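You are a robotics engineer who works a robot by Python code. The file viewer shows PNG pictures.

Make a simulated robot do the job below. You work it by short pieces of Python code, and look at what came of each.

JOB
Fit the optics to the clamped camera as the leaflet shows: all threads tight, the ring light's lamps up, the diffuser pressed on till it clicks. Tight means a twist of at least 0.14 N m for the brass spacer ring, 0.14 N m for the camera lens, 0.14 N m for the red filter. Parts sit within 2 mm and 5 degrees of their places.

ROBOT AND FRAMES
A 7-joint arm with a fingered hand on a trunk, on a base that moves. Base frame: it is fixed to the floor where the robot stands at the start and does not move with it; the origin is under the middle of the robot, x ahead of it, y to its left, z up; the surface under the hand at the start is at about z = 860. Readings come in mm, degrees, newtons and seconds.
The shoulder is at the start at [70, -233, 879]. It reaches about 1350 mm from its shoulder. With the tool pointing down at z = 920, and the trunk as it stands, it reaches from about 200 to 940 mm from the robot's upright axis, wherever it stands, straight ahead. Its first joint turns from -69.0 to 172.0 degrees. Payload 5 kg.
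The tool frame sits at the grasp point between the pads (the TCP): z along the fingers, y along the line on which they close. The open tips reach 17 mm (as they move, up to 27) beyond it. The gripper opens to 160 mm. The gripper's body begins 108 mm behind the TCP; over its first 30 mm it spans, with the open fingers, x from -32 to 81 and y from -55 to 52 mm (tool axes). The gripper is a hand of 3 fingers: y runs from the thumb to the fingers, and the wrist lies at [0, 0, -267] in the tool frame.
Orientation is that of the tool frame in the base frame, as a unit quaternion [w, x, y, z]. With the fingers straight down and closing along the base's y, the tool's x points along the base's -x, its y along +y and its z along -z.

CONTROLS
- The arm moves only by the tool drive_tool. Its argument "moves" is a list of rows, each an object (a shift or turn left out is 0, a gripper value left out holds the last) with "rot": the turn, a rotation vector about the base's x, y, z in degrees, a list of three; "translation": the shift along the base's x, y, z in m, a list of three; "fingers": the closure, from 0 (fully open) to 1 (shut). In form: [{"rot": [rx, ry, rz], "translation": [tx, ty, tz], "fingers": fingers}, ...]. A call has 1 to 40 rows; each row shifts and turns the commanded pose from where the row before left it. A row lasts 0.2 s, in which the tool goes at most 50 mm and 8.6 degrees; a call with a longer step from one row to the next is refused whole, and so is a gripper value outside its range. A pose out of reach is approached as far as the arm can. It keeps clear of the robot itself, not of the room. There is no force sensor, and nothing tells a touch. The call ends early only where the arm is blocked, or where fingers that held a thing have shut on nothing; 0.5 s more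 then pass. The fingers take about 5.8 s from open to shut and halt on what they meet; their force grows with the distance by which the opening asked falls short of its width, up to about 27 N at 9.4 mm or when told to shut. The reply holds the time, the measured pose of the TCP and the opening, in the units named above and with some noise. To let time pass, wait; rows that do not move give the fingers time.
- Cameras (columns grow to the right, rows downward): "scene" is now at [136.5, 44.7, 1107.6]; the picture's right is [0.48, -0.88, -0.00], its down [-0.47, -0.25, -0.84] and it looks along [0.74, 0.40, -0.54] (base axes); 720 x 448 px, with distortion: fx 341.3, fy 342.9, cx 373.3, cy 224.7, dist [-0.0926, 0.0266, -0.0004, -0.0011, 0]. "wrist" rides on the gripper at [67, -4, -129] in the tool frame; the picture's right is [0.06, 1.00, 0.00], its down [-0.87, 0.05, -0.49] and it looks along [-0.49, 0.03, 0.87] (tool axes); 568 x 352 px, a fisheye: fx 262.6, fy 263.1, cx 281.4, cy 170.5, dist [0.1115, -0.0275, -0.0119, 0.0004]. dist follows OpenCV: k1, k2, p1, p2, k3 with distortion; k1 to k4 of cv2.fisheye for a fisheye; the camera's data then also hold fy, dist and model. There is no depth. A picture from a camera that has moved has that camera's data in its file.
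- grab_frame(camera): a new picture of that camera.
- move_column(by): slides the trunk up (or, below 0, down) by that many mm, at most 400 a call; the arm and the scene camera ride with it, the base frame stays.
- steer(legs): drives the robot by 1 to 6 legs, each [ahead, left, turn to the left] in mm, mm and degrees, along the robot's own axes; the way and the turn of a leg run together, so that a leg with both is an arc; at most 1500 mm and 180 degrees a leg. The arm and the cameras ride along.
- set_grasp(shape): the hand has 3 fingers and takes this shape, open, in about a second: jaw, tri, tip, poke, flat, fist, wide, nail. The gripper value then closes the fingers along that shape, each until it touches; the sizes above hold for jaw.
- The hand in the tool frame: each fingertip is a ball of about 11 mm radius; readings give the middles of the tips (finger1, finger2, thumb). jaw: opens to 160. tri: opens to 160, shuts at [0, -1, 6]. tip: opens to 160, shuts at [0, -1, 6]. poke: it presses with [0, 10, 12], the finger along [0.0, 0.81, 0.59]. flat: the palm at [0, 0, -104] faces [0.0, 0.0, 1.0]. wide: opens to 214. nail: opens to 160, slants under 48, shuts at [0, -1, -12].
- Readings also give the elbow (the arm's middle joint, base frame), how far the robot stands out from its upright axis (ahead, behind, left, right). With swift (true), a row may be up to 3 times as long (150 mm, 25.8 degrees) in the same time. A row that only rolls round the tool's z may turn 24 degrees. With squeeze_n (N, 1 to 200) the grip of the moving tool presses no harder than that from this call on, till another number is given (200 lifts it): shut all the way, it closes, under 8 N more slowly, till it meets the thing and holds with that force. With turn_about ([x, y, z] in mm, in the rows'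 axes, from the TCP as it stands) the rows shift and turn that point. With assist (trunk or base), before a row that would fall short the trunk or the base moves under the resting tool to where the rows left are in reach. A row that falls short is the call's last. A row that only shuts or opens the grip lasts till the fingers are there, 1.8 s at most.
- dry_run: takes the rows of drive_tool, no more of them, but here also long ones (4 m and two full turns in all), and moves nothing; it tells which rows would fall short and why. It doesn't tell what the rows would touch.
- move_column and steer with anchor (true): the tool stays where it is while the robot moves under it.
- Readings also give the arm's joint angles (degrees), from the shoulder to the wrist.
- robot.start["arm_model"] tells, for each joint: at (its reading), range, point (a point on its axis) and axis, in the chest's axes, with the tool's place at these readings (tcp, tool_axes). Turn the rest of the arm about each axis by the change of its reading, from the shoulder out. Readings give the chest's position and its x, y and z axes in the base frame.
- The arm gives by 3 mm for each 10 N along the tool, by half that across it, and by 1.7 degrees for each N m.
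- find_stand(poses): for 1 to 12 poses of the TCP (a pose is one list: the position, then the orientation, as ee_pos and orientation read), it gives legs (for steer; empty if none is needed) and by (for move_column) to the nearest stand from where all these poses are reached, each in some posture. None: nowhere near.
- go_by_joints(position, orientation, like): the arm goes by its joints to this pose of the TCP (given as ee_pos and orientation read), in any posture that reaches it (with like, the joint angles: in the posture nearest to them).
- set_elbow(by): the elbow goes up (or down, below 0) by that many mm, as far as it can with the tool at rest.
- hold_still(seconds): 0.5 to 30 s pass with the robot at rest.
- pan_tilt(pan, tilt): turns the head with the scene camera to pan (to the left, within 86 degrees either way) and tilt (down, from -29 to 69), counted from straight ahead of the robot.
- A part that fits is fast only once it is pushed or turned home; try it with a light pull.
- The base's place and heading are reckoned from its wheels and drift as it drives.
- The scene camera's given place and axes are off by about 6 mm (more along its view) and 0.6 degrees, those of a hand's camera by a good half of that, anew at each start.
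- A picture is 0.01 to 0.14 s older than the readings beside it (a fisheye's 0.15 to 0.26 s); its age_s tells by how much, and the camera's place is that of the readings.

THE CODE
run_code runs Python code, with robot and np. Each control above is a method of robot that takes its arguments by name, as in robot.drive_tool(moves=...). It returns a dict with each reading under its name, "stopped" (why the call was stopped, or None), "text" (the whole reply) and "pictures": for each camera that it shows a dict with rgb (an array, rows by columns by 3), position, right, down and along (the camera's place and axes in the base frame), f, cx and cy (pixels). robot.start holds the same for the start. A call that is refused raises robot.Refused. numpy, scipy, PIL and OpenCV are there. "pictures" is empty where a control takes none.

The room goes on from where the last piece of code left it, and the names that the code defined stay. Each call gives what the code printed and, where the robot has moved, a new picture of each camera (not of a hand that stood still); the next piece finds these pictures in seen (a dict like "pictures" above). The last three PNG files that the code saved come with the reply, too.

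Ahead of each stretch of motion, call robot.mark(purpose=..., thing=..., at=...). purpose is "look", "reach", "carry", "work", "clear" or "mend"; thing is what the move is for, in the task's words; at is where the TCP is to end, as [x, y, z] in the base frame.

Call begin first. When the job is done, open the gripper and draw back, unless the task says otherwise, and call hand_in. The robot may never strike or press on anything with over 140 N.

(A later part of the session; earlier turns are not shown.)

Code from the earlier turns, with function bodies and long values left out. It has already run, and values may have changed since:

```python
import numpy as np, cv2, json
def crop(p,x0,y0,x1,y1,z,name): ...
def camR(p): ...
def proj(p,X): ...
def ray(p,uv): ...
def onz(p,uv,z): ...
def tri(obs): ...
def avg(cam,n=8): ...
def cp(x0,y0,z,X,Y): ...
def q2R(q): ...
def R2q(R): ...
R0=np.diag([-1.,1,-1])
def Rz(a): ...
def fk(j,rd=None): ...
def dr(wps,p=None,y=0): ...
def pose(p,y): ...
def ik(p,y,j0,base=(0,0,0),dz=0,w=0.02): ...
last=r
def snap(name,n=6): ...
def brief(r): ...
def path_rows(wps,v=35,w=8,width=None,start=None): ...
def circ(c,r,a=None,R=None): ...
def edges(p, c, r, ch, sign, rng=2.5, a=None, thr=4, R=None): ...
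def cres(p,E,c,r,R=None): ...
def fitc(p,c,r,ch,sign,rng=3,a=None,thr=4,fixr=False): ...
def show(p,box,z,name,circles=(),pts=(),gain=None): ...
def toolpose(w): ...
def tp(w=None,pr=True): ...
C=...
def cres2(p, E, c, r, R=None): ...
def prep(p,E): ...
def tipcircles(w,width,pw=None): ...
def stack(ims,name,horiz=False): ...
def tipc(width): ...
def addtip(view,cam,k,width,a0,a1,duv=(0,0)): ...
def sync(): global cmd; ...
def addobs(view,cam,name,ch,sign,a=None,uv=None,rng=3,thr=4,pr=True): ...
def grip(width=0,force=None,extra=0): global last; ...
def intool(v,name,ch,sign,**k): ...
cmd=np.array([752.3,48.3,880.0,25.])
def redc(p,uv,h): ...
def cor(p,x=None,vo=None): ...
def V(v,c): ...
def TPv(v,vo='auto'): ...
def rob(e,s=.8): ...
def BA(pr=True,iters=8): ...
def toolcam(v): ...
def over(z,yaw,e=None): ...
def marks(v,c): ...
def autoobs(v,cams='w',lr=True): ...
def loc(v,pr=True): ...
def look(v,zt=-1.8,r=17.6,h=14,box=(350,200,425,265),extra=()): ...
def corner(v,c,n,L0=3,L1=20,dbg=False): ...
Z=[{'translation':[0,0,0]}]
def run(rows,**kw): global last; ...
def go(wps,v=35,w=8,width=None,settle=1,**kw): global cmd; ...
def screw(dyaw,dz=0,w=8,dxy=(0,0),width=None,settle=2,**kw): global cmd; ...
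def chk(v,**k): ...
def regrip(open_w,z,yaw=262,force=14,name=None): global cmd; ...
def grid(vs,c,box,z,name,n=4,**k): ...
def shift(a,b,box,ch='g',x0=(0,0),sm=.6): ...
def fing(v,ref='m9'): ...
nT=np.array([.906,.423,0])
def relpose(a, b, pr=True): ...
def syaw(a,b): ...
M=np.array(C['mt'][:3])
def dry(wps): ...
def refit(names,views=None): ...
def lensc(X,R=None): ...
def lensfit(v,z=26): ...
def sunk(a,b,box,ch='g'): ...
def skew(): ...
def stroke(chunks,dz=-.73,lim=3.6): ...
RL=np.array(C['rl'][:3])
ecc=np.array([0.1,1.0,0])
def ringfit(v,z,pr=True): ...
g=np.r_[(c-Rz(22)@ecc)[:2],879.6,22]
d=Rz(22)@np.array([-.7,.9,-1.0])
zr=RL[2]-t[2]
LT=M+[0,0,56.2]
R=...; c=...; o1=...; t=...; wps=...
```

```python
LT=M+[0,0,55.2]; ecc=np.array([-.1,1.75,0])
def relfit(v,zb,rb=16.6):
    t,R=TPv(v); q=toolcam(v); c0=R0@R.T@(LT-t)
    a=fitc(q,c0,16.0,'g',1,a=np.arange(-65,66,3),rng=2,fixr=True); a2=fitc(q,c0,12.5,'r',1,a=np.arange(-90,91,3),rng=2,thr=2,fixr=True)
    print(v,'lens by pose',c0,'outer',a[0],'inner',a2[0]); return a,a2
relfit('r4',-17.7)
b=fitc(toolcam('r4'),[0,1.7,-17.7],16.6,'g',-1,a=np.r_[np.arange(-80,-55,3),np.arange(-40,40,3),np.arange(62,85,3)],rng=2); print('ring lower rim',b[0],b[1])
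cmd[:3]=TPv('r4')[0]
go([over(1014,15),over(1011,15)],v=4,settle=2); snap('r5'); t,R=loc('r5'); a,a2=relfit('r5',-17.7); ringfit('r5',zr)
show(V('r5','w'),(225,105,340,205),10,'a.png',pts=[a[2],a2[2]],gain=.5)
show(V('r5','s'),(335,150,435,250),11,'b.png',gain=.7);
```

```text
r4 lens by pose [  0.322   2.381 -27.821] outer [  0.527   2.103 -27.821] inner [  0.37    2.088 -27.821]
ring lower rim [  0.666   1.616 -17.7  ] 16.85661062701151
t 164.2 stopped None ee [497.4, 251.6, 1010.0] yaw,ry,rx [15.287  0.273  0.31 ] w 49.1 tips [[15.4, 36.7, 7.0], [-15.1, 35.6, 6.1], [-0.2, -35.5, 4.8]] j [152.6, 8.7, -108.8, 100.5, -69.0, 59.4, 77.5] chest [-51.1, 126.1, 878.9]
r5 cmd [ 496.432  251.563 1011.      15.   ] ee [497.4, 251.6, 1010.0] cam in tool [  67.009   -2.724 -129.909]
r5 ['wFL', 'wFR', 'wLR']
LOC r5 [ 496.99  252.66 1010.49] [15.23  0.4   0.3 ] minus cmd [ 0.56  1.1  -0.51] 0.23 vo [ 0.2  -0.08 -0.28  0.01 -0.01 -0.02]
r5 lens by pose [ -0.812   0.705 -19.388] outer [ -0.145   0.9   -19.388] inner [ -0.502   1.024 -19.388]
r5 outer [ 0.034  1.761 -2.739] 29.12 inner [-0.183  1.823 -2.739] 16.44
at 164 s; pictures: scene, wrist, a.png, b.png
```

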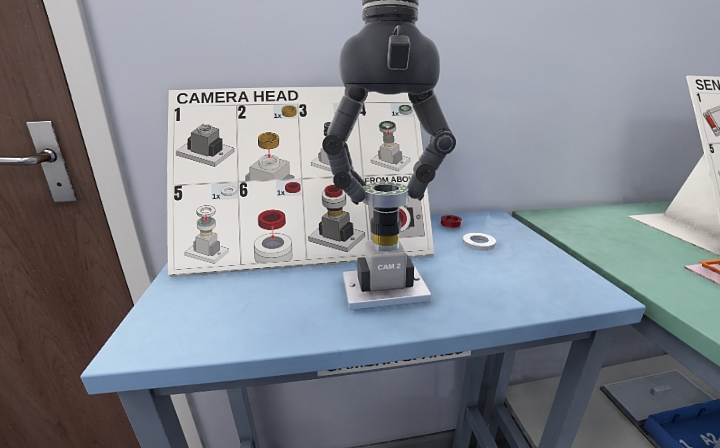

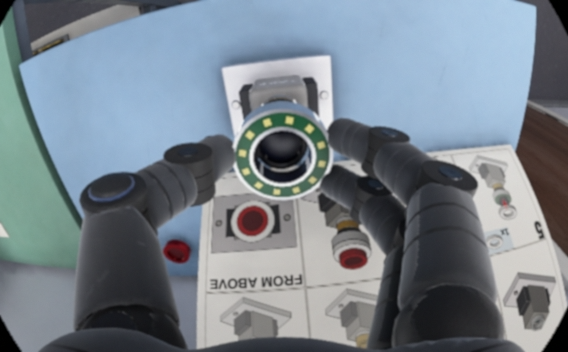

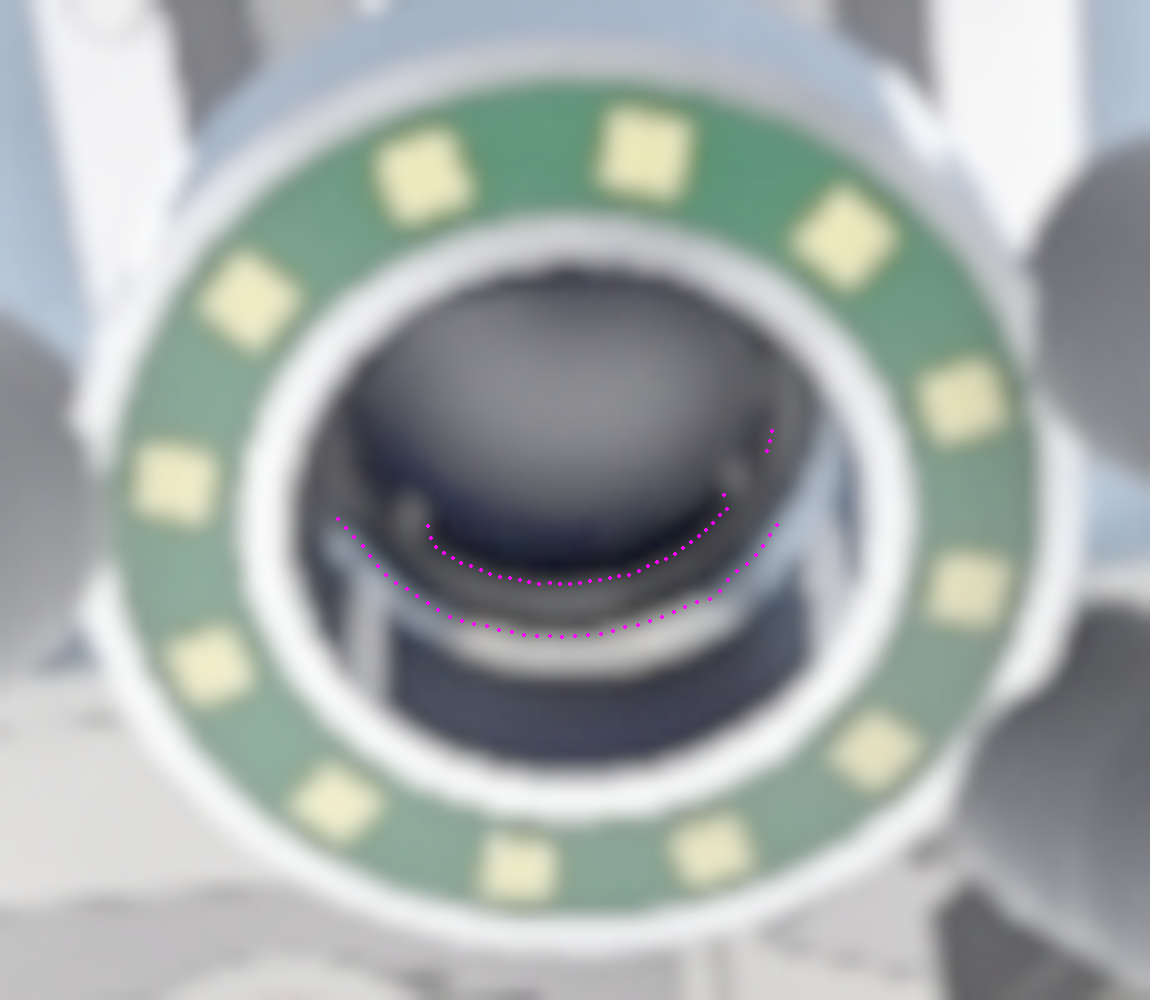

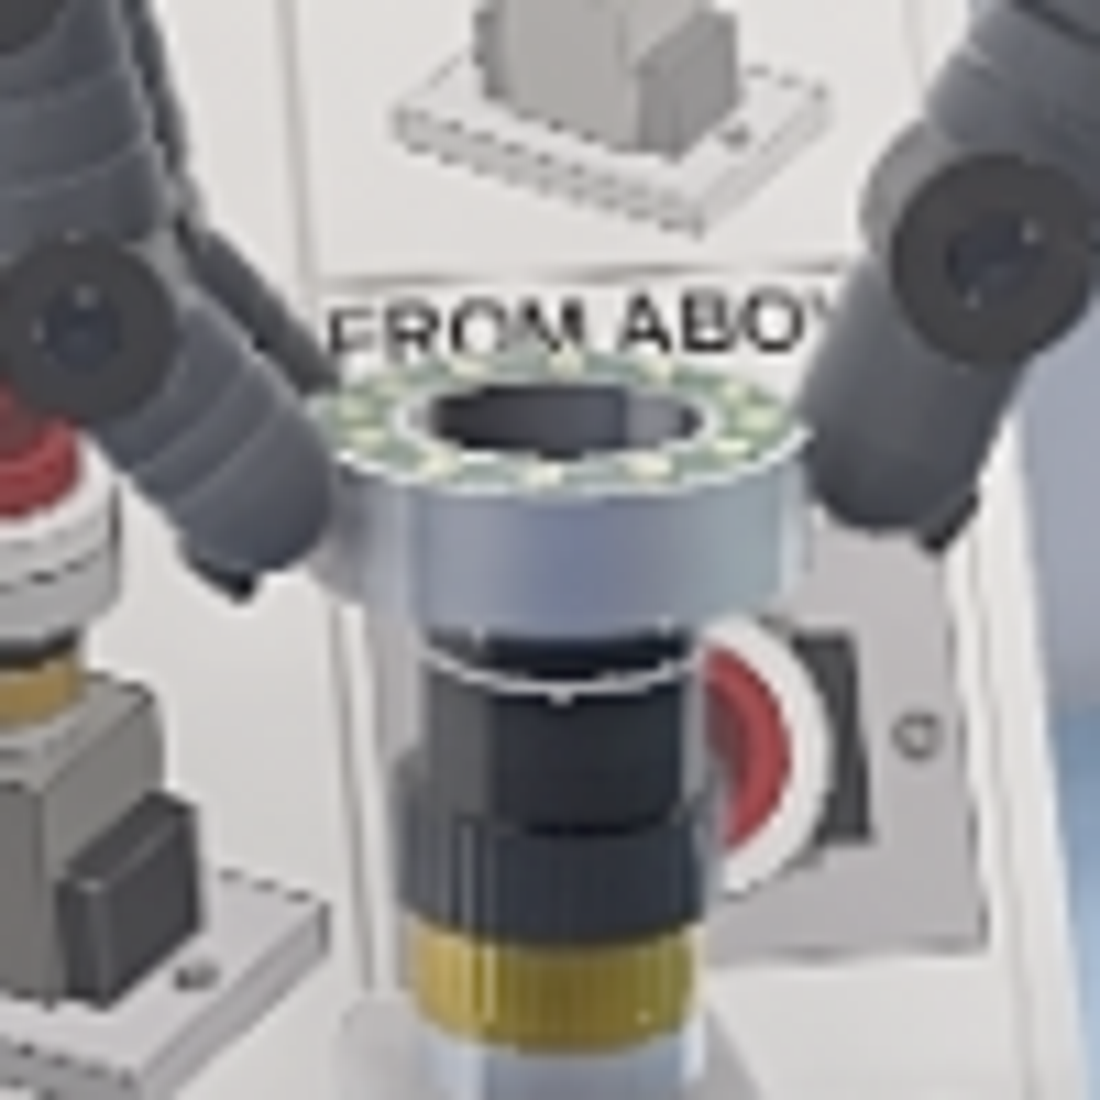

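```python
cmd[:3]=TPv('r5')[0]; d=np.r_[Rz(15)@np.array([-.5,-.7,0]),0]
go([cmd+d+[0,0,-.5,0],cmd+d+[0,0,-5,0]],v=2,settle=2); snap('r6'); t,R=loc('r6'); ringfit('r6',zr); print(R0@R.T@(LT-t))
show(V('r6','w'),(225,105,340,205),8,'a.png',gain=.5)
show(V('r6','s'),(335,160,435,250),9,'b.png',gain=.7);
```

```text
t 165.7 stopped None ee [496.9, 250.5, 1005.5] yaw,ry,rx [15.401  0.273  0.31 ] w 49.1 tips [[15.4, 36.7, 7.0], [-15.1, 35.6, 6.1], [-0.2, -35.5, 4.8]] j [152.8, 8.9, -109.1, 101.2, -67.9, 59.2, 78.4] chest [-51.1, 126.1, 878.8]
r6 cmd [ 496.686  251.853 1005.493   15.   ] ee [496.9, 250.5, 1005.5] cam in tool [  67.367   -3.118 -129.811]
r6 ['wFL', 'wFR', 'wLR']
LOC r6 [ 496.04  251.8  1006.33] [15.3   0.36  0.3 ] minus cmd [-0.64 -0.06  0.84] 0.3 vo [-0.11  0.7   0.12  0.05  0.   -0.02]
r6 outer [ 0.135  1.748 -2.739] 29.21 inner [-0.08   1.772 -2.739] 16.46
[  0.296   1.32  -15.223]
at 166 s; pictures: scene, wrist, a.png, b.png
```

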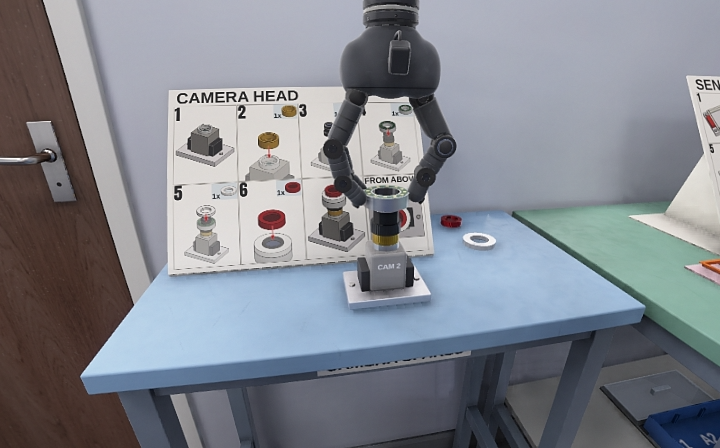

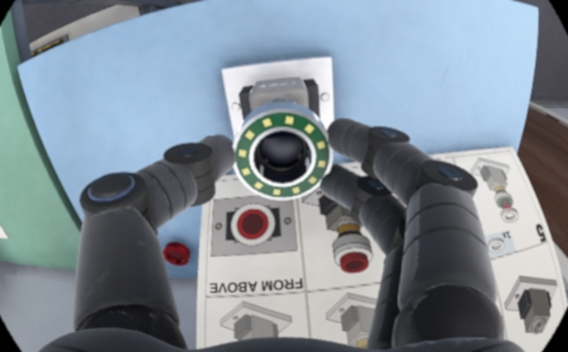

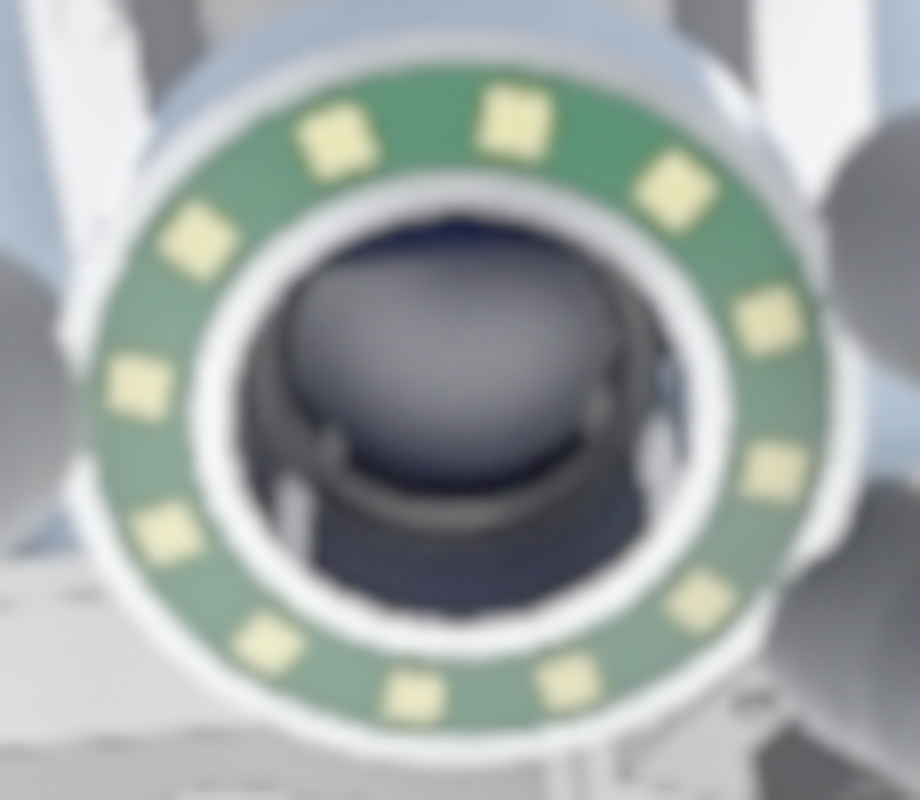

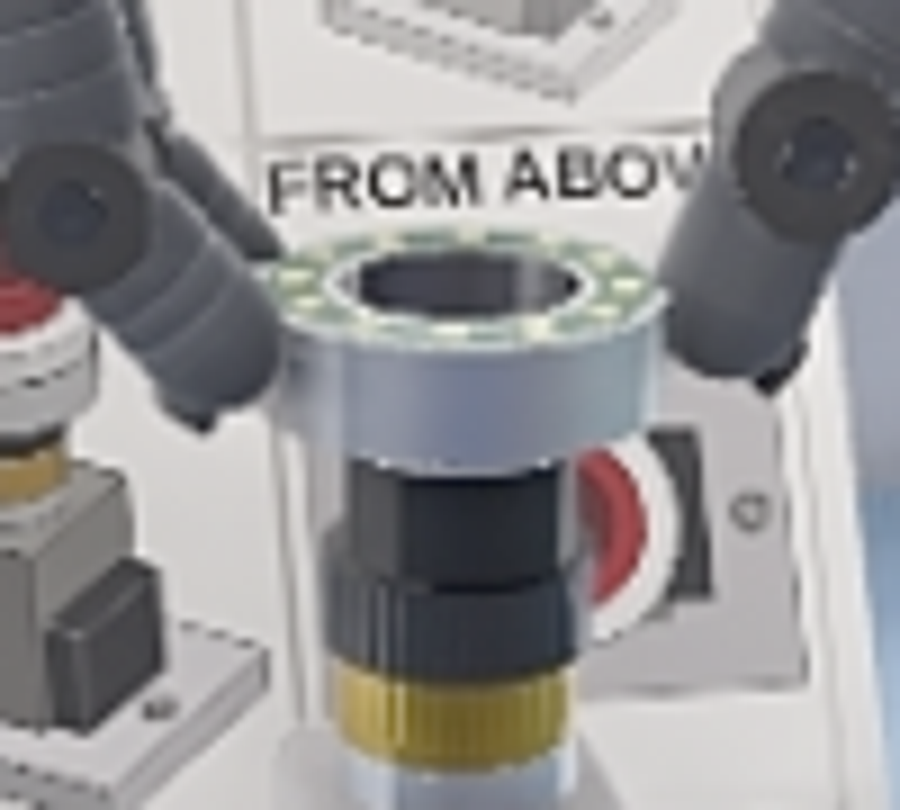

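```python
cmd[:3]=TPv('r6')[0]
go([np.r_[cmd[0]+.15,cmd[1]-.3,990,15],np.r_[cmd[0]+.15,cmd[1]-.3,981.8,15]],v=4,settle=2); snap('r7'); t,R=loc('r7'); o,o1=ringfit('r7',zr)
c=M+[0,0,44.5]
show(V('r7','w'),(215,95,350,215),7,'a.png',gain=.5)
show(V('r7','s'),(335,170,435,260),11,'b.png',gain=.7,circles=[(c,29),(c-[0,0,15],29),(LT,16)]);
```

```text
t 167.8 stopped None ee [497.1, 251.2, 983.5] yaw,ry,rx [15.4    0.387  0.295] w 49.5 tips [[14.5, 35.0, 5.9], [-15.1, 34.5, 6.4], [0.1, -37.0, 4.5]] j [150.8, 9.6, -108.1, 103.3, -67.2, 56.7, 80.6] chest [-51.1, 126.2, 878.8]
r7 cmd [496.192 251.498 981.8    15.   ] ee [497.1, 251.2, 983.5] cam in tool [  69.559   -4.112 -128.575]
r7 ['wFL', 'wFR', 'wLR']
LOC r7 [495.66 251.17 983.56] [15.23  0.42  0.42] minus cmd [-0.53 -0.33  1.76] 0.23 vo [ 1.02  0.67  0.47  0.03 -0.06  0.  ]
r7 outer [ 0.478  1.48  -2.739] 29.2 inner [ 0.     1.501 -2.739] 16.63
at 168 s; pictures: scene, wrist, a.png, b.png
```

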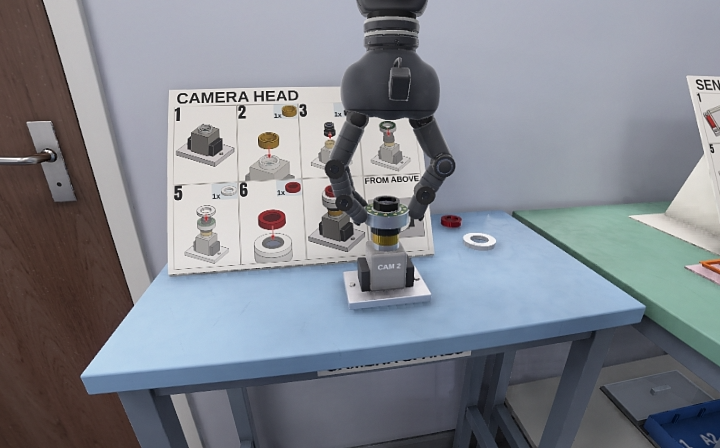

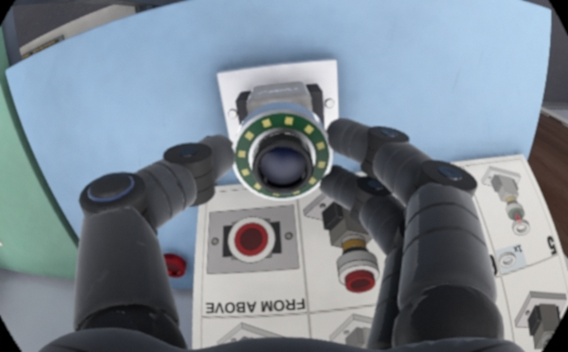

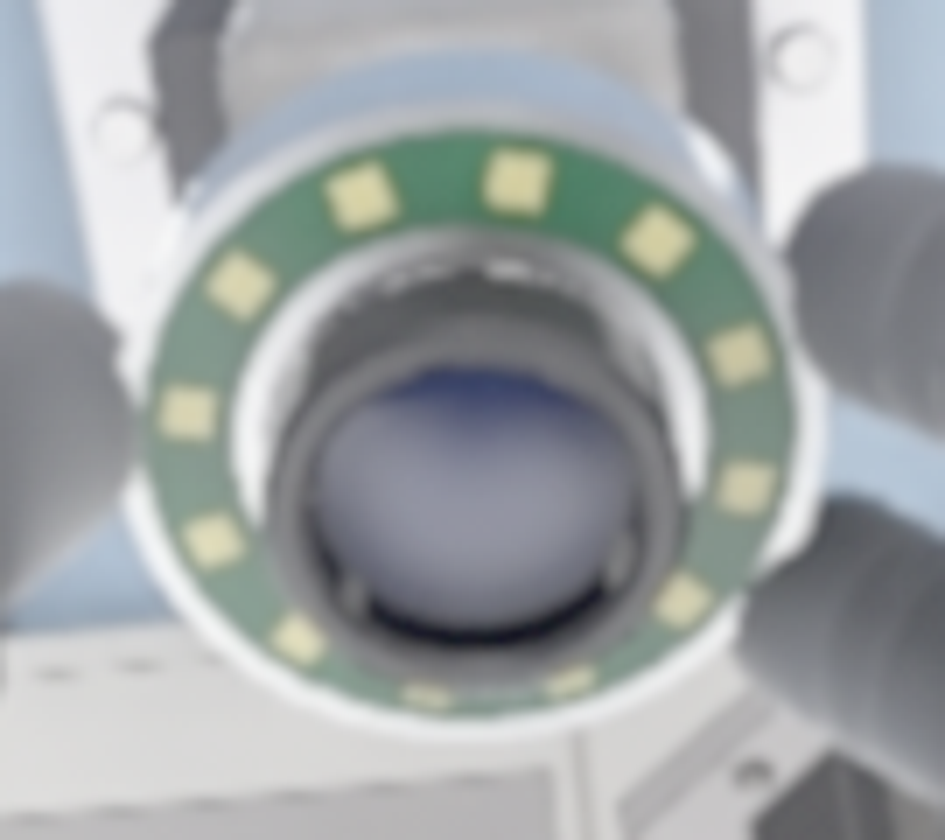

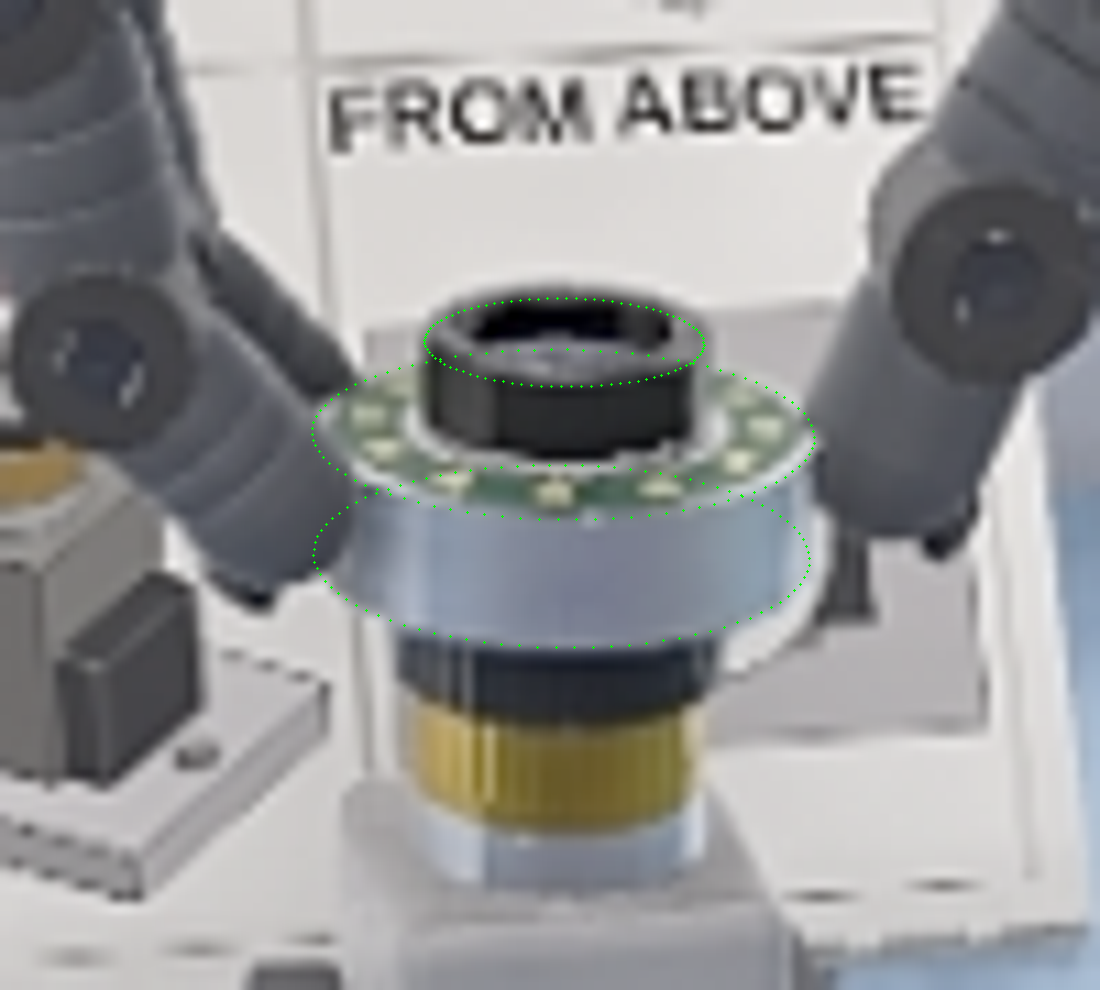

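```python
robot.mark(purpose='clear',thing='ring light',at=[496,251,1020])
grip(64); snap('r8'); loc('r8')
DF=np.array(C['df'][:3]); ecc=np.array([0,1.5,0]); g=np.r_[(DF-Rz(95)@ecc)[:2],878,95]
wps=[np.r_[cmd[:2],1018,20],(590,165,1015,60),g+[-8,0,75,-3],g+[0,0,25,0]]
if dry(wps+[g]):
    robot.mark(purpose='reach',thing='diffuser',at=[float(x) for x in g[:3]])
    go(wps,v=26,width=72,settle=2); tp(); snap('d1'); loc('d1')
    o=addobs('d1','w','df','r',-1,rng=3); o2=addobs('d1','w','dfi','r',1,rng=3)
    show(V('d1','w'),(190,70,380,250),6,'a.png',circles=[(C[n][:3],C[n][3]) for n in('df','dfi','red')],pts=[o[2],o2[2]])
    c=M+[0,0,44.5]
    show(V('d1','s'),(350,185,420,260),12,'b.png',circles=[(c,29),(c-[0,0,15],29),(LT,16)],gain=.7)
```

```text
t 169.0 stopped None ee [497.0, 249.0, 982.1] yaw,ry,rx [15.287  0.386  0.295] w 63.5 tips [[15.7, 43.2, 6.1], [-15.1, 41.6, 5.5], [0.7, -43.8, 5.0]] j [150.8, 9.6, -108.1, 103.4, -67.1, 56.6, 80.7] chest [-51.1, 126.0, 878.8]
r8 cmd [496.192 251.498 981.8    15.   ] ee [497.0, 249.0, 982.1] cam in tool [  67.283   -2.375 -129.674]
r8 ['wFL', 'wFR', 'wLR']
LOC r8 [495.71 250.38 982.86] [15.23  0.5   0.35] minus cmd [-0.48 -1.11  1.06] 0.23 vo [-0.35 -0.17  0.18  0.    0.   -0.01]
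every row is in reach
t 172.7 stopped None ee [688.1, 120.4, 902.1] yaw,ry,rx [95.19   0.085  0.077] w 71.1 tips [[14.4, 46.3, 5.9], [-15.0, 45.5, 5.4], [0.4, -47.9, 4.5]] j [144.9, 11.5, -127.9, 94.0, -63.4, 51.4, -18.7] chest [-51.3, 125.4, 878.1]
tool [686.8  121.39 902.49] yaw,ry,rx [95.123  0.195 -0.126] | minus cmd [-0.9  -0.23 -0.51] 0.123
d1 cmd [687.697 121.62  903.     95.   ] ee [688.1, 120.4, 902.1] cam in tool [  65.465   -2.999 -129.601]
d1 []
LOC d1 [686.8  121.39 902.49] [95.12  0.19 -0.13] minus cmd [-0.9  -0.23 -0.51] 0.12 vo [0. 0. 0. 0. 0. 0.]
d1 w df [685.716 122.596 869.249] 29.38 72 0.1
d1 w dfi [685.709 122.618 869.246] 16.84 72 0.1
at 173 s; pictures: scene, wrist, a.png, b.png
```

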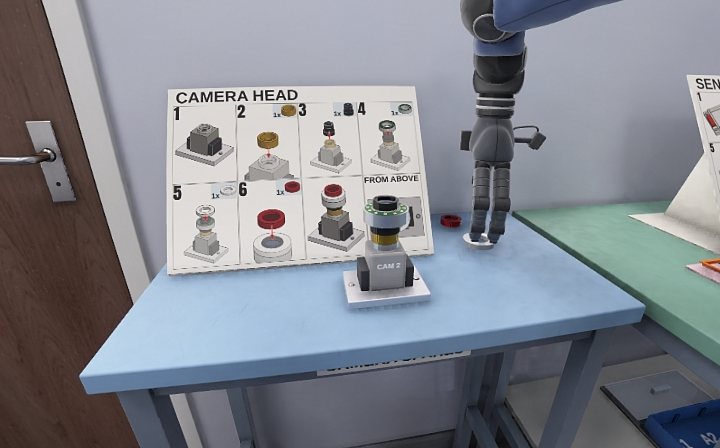

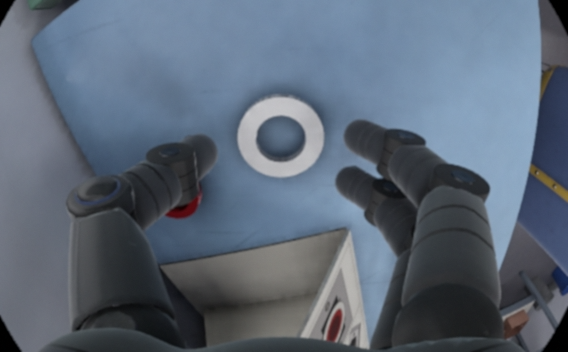

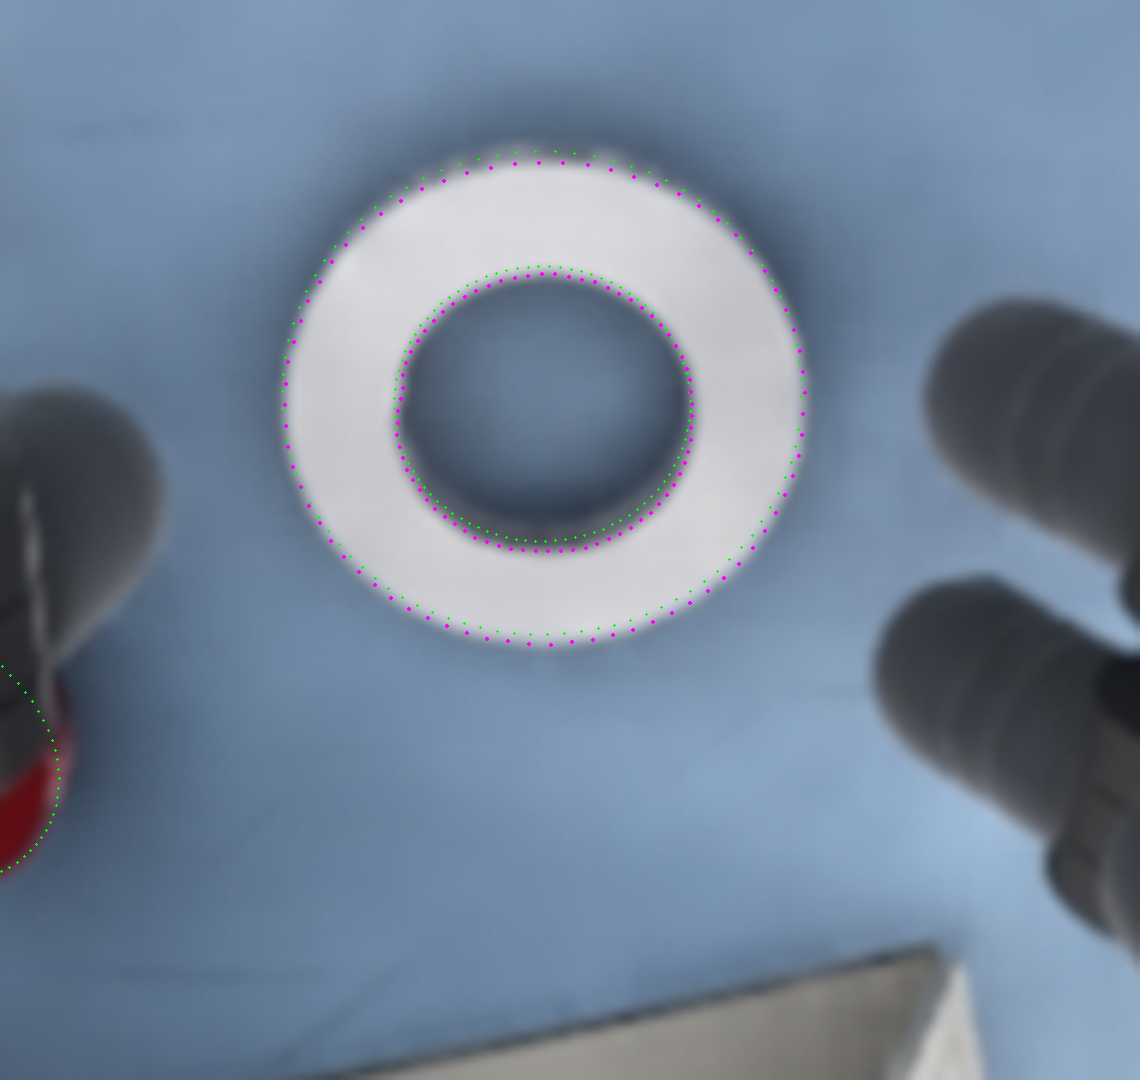

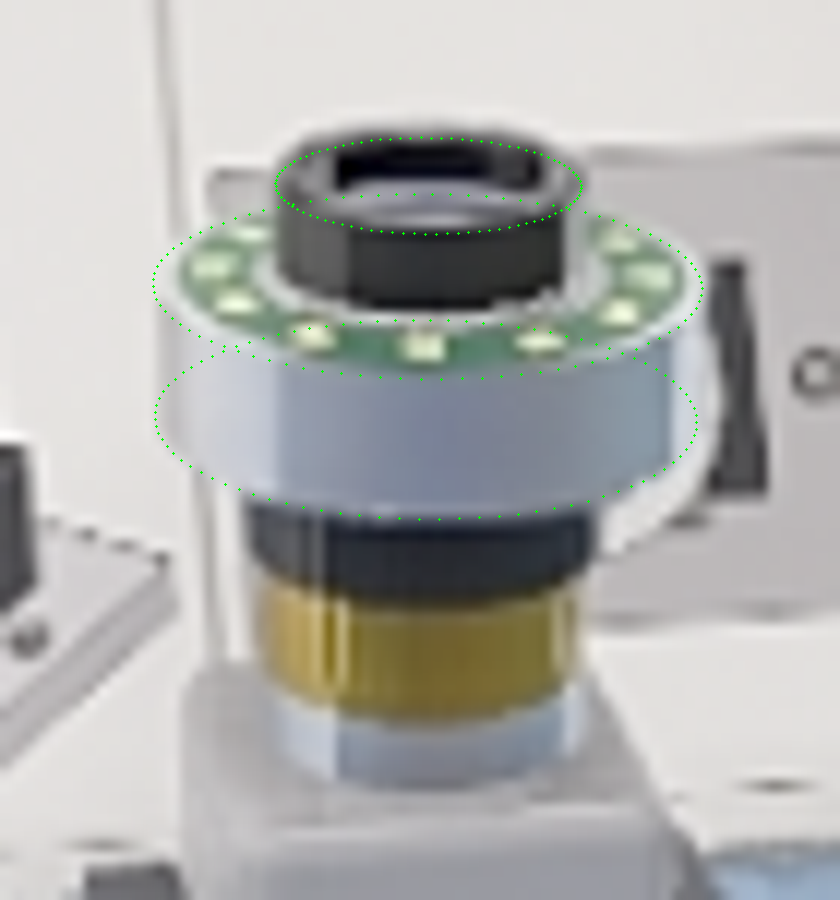

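```python
tT=np.array([.423,-.906,0])
def nt(X): X=np.atleast_2d(X); return np.c_[X@nT,X@tT,X[:,2]].round(1)
print(nt(onz(V('d1','w'),[(31,42),(90,165),(161,266),(346,228),(350,230)],861.3)))
def diffit(v,z,pr=True):
    q=toolcam(v); o=fitc(q,[0,1.5,z],29.2,'r',-1,a=np.r_[np.arange(-60,40,4),np.arange(135,250,4)],rng=4.5); o1=fitc(q,o[0],16.8,'r',1,rng=2)
    if pr: print(v,'outer',o[0],round(o[1],2),'inner',o1[0],round(o1[1],2))
    return o,o1
t,R=TPv('d1'); o,o1=diffit('d1',DF[2]-t[2]); c=t+R@R0@o1[0]
cmd[:3]=t; g=np.r_[(c-Rz(95)@ecc)[:2],877.3,95]
go([g+[0,0,8,0],g],v=7,width=68,settle=2); tp(); snap('d2'); t,R=loc('d2'); o,o1=diffit('d2',DF[2]-t[2])
show(V('d2','s'),(435,195,525,265),13,'b.png',gain=.7);
```

```text
[[834.  315.2 861.3]
 [834.2 202.2 861.3]
 [833.1  76.8 861.3]
 [641.8  79.1 861.3]
 [638.6  75.6 861.3]]
d1 outer [  1.369   0.838 -33.24 ] 29.4 inner [  1.38    0.848 -33.24 ] 16.85
t 174.6 stopped None ee [687.9, 121.4, 878.4] yaw,ry,rx [95.106  0.401 -0.099] w 67.6 tips [[15.2, 44.8, 6.0], [-15.7, 45.0, 5.7], [-0.2, -45.8, 4.7]] j [143.1, 12.0, -127.3, 95.1, -62.7, 49.5, -17.3] chest [-51.6, 125.3, 878.1]
tool [686.95 122.43 878.56] yaw,ry,rx [95.096  0.45  -0.109] | minus cmd [-0.26 -0.31  1.26] 0.096
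d2 cmd [687.209 122.748 877.3    95.   ] ee [687.9, 121.4, 878.4] cam in tool [  65.873   -3.246 -129.154]
d2 []
LOC d2 [686.95 122.43 878.56] [95.1   0.45 -0.11] minus cmd [-0.26 -0.31  1.26] 0.1 vo [0. 0. 0. 0. 0. 0.]
d2 outer [-0.955  0.802 -9.307] 29.24 inner [-1.002  0.836 -9.307] 16.82
at 175 s; pictures: scene, wrist, b.png
```

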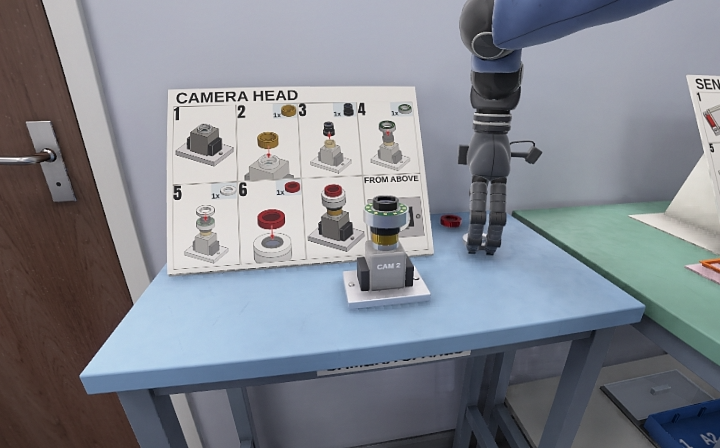

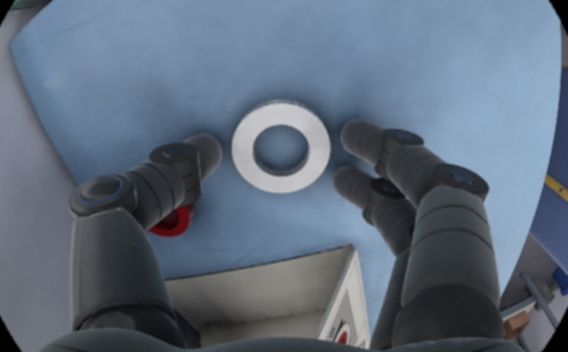

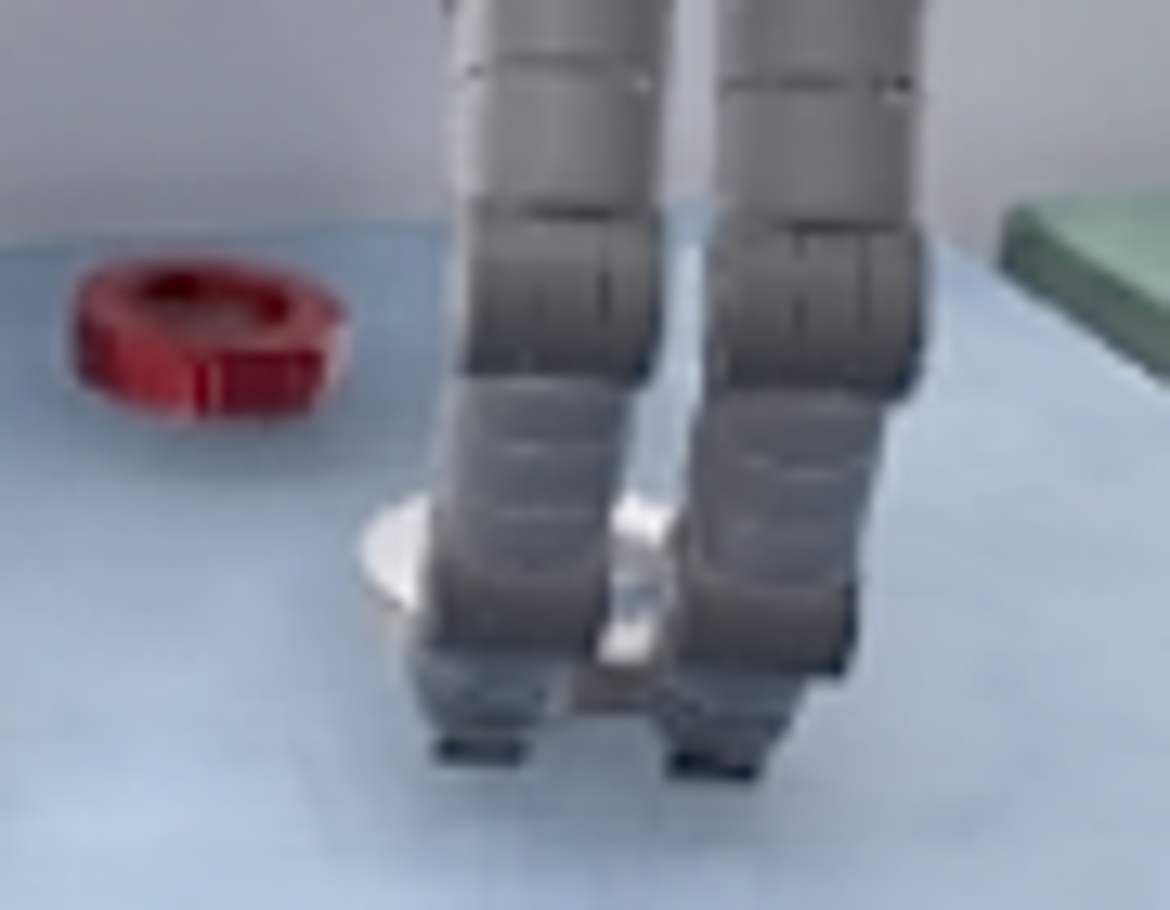

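```python
grip(0,8,1); tp(); snap('d3'); diffit('d3',-9.3)
robot.mark(purpose='carry',thing='diffuser',at=[496,252,999])
go([cmd+[0,0,20,0]],v=7,settle=2); tp(); snap('d4'); diffit('d4',-9.3)
grid(['d3','d4'],'w',(200,85,370,215),4.5,'a.png',2,gain=.7)
grid(['d3','d4'],'s',(445,200,525,265),9,'b.png',2,gain=.7)
```

```text
t 176.4 stopped None ee [688.0, 121.5, 878.5] yaw,ry,rx [95.106  0.246  0.07 ] w 49.6 tips [[15.1, 36.2, 5.6], [-15.0, 35.2, 6.1], [0.3, -36.3, 5.2]] j [143.1, 12.1, -127.2, 95.3, -62.6, 49.2, -17.2] chest [-51.6, 125.3, 878.0]
tool [688.16 123.32 877.82] yaw,ry,rx [95.138  0.291 -0.026] | minus cmd [0.95 0.57 0.52] 0.138
d3 cmd [687.209 122.748 877.3    95.   ] ee [688.0, 121.5, 878.5] cam in tool [  65.      -4.481 -128.424]
d3 outer [-1.281  1.935 -9.3  ] 29.18 inner [-1.293  1.988 -9.3  ] 16.78
t 177.9 stopped None ee [689.2, 122.6, 897.3] yaw,ry,rx [95.106  0.162 -0.007] w 49.6 tips [[15.1, 36.2, 5.6], [-15.0, 35.2, 6.1], [0.3, -36.3, 5.2]] j [144.6, 11.4, -128.0, 94.2, -62.8, 51.1, -18.1] chest [-49.6, 125.2, 879.3]
tool [687.09 123.11 897.55] yaw,ry,rx [95.049  0.233 -0.077] | minus cmd [-0.11  0.37  0.25] 0.049
d4 cmd [687.209 122.748 897.3    95.   ] ee [689.2, 122.6, 897.3] cam in tool [  66.162   -2.055 -129.315]
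d4 outer [-1.286  1.746 -9.3  ] 29.07 inner [-1.226  1.901 -9.3  ] 16.77
at 178 s; pictures: scene, wrist, a.png, b.png
```

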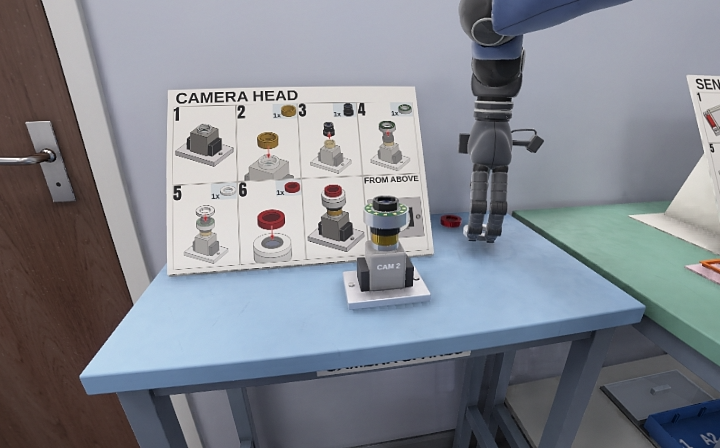

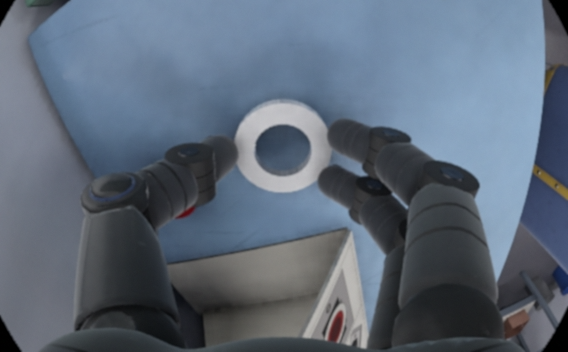

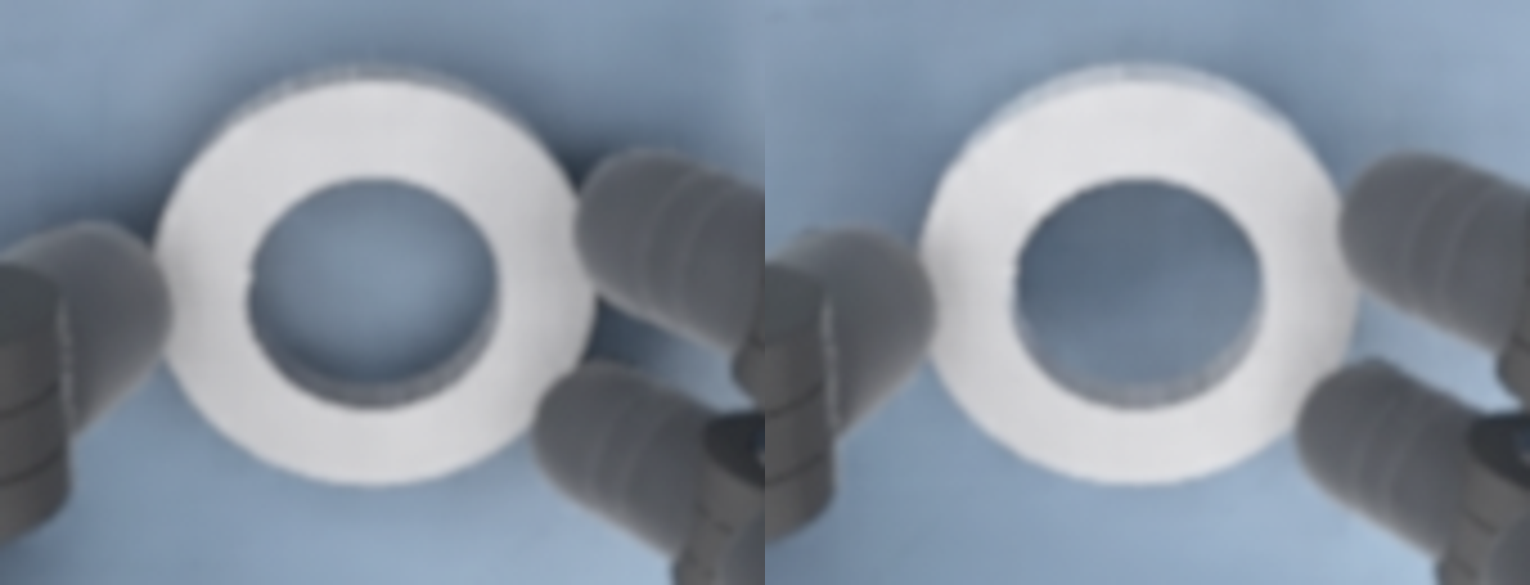

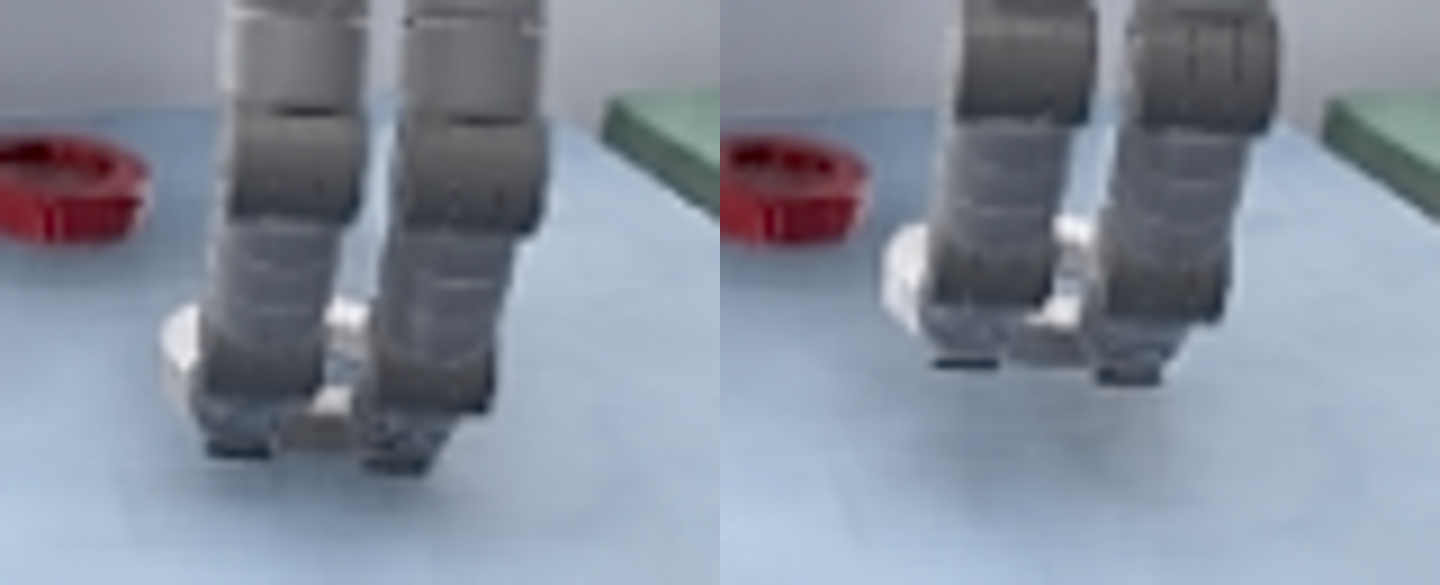

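```python
ecc=np.array([-1.25,1.9,0])
wps=[cmd+[-14,0,55,-5],(585,175,1022,55),over(1026,18),over(1014,15)]
if dry(wps):
    go(wps,v=22,settle=2); tp(); snap('d5'); t,R=loc('d5'); o,o1=diffit('d5',-9.3); a,a2=relfit('d5',0)
    c=t+R@R0@o1[0]
    show(V('d5','w'),(215,90,350,205),8,'a.png',pts=[a[2],a2[2],o1[2]],gain=.6)
    show(V('d5','s'),(335,160,435,250),11,'b.png',circles=[(LT,16.),(c,29,R),(c+R[:,2]*8,29,R)])
```

```text
every row is in reach
t 181.8 stopped None ee [498.6, 250.3, 1015.3] yaw,ry,rx [15.061  0.    -0.   ] w 49.6 tips [[15.1, 36.2, 5.6], [-15.0, 35.2, 6.1], [-0.3, -35.2, 4.7]] j [151.9, 8.8, -107.3, 100.0, -72.0, 58.7, 76.2] chest [-51.3, 125.9, 878.2]
tool [ 496.87  251.69 1014.77] yaw,ry,rx [14.998  0.051  0.081] | minus cmd [-0.71 -0.03  0.77] -0.002
d5 cmd [ 497.582  251.716 1014.      15.   ] ee [498.6, 250.3, 1015.3] cam in tool [  68.254   -2.346 -128.5  ]
d5 ['wFL', 'wFR', 'wLR']
LOC d5 [ 497.28  251.04 1014.85] [14.95  0.04  0.07] minus cmd [-0.31 -0.68  0.85] -0.05 vo [ 0.36 -0.57  0.07 -0.01 -0.02 -0.04]
d5 outer [-1.23   1.843 -9.3  ] 29.03 inner [-1.151  1.871 -9.3  ] 16.69
d5 lens by pose [ -0.775   2.441 -23.742] outer [ -0.26    2.467 -23.742] inner [ -0.515   2.11  -23.742]
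at 182 s; pictures: scene, wrist, a.png, b.png
```

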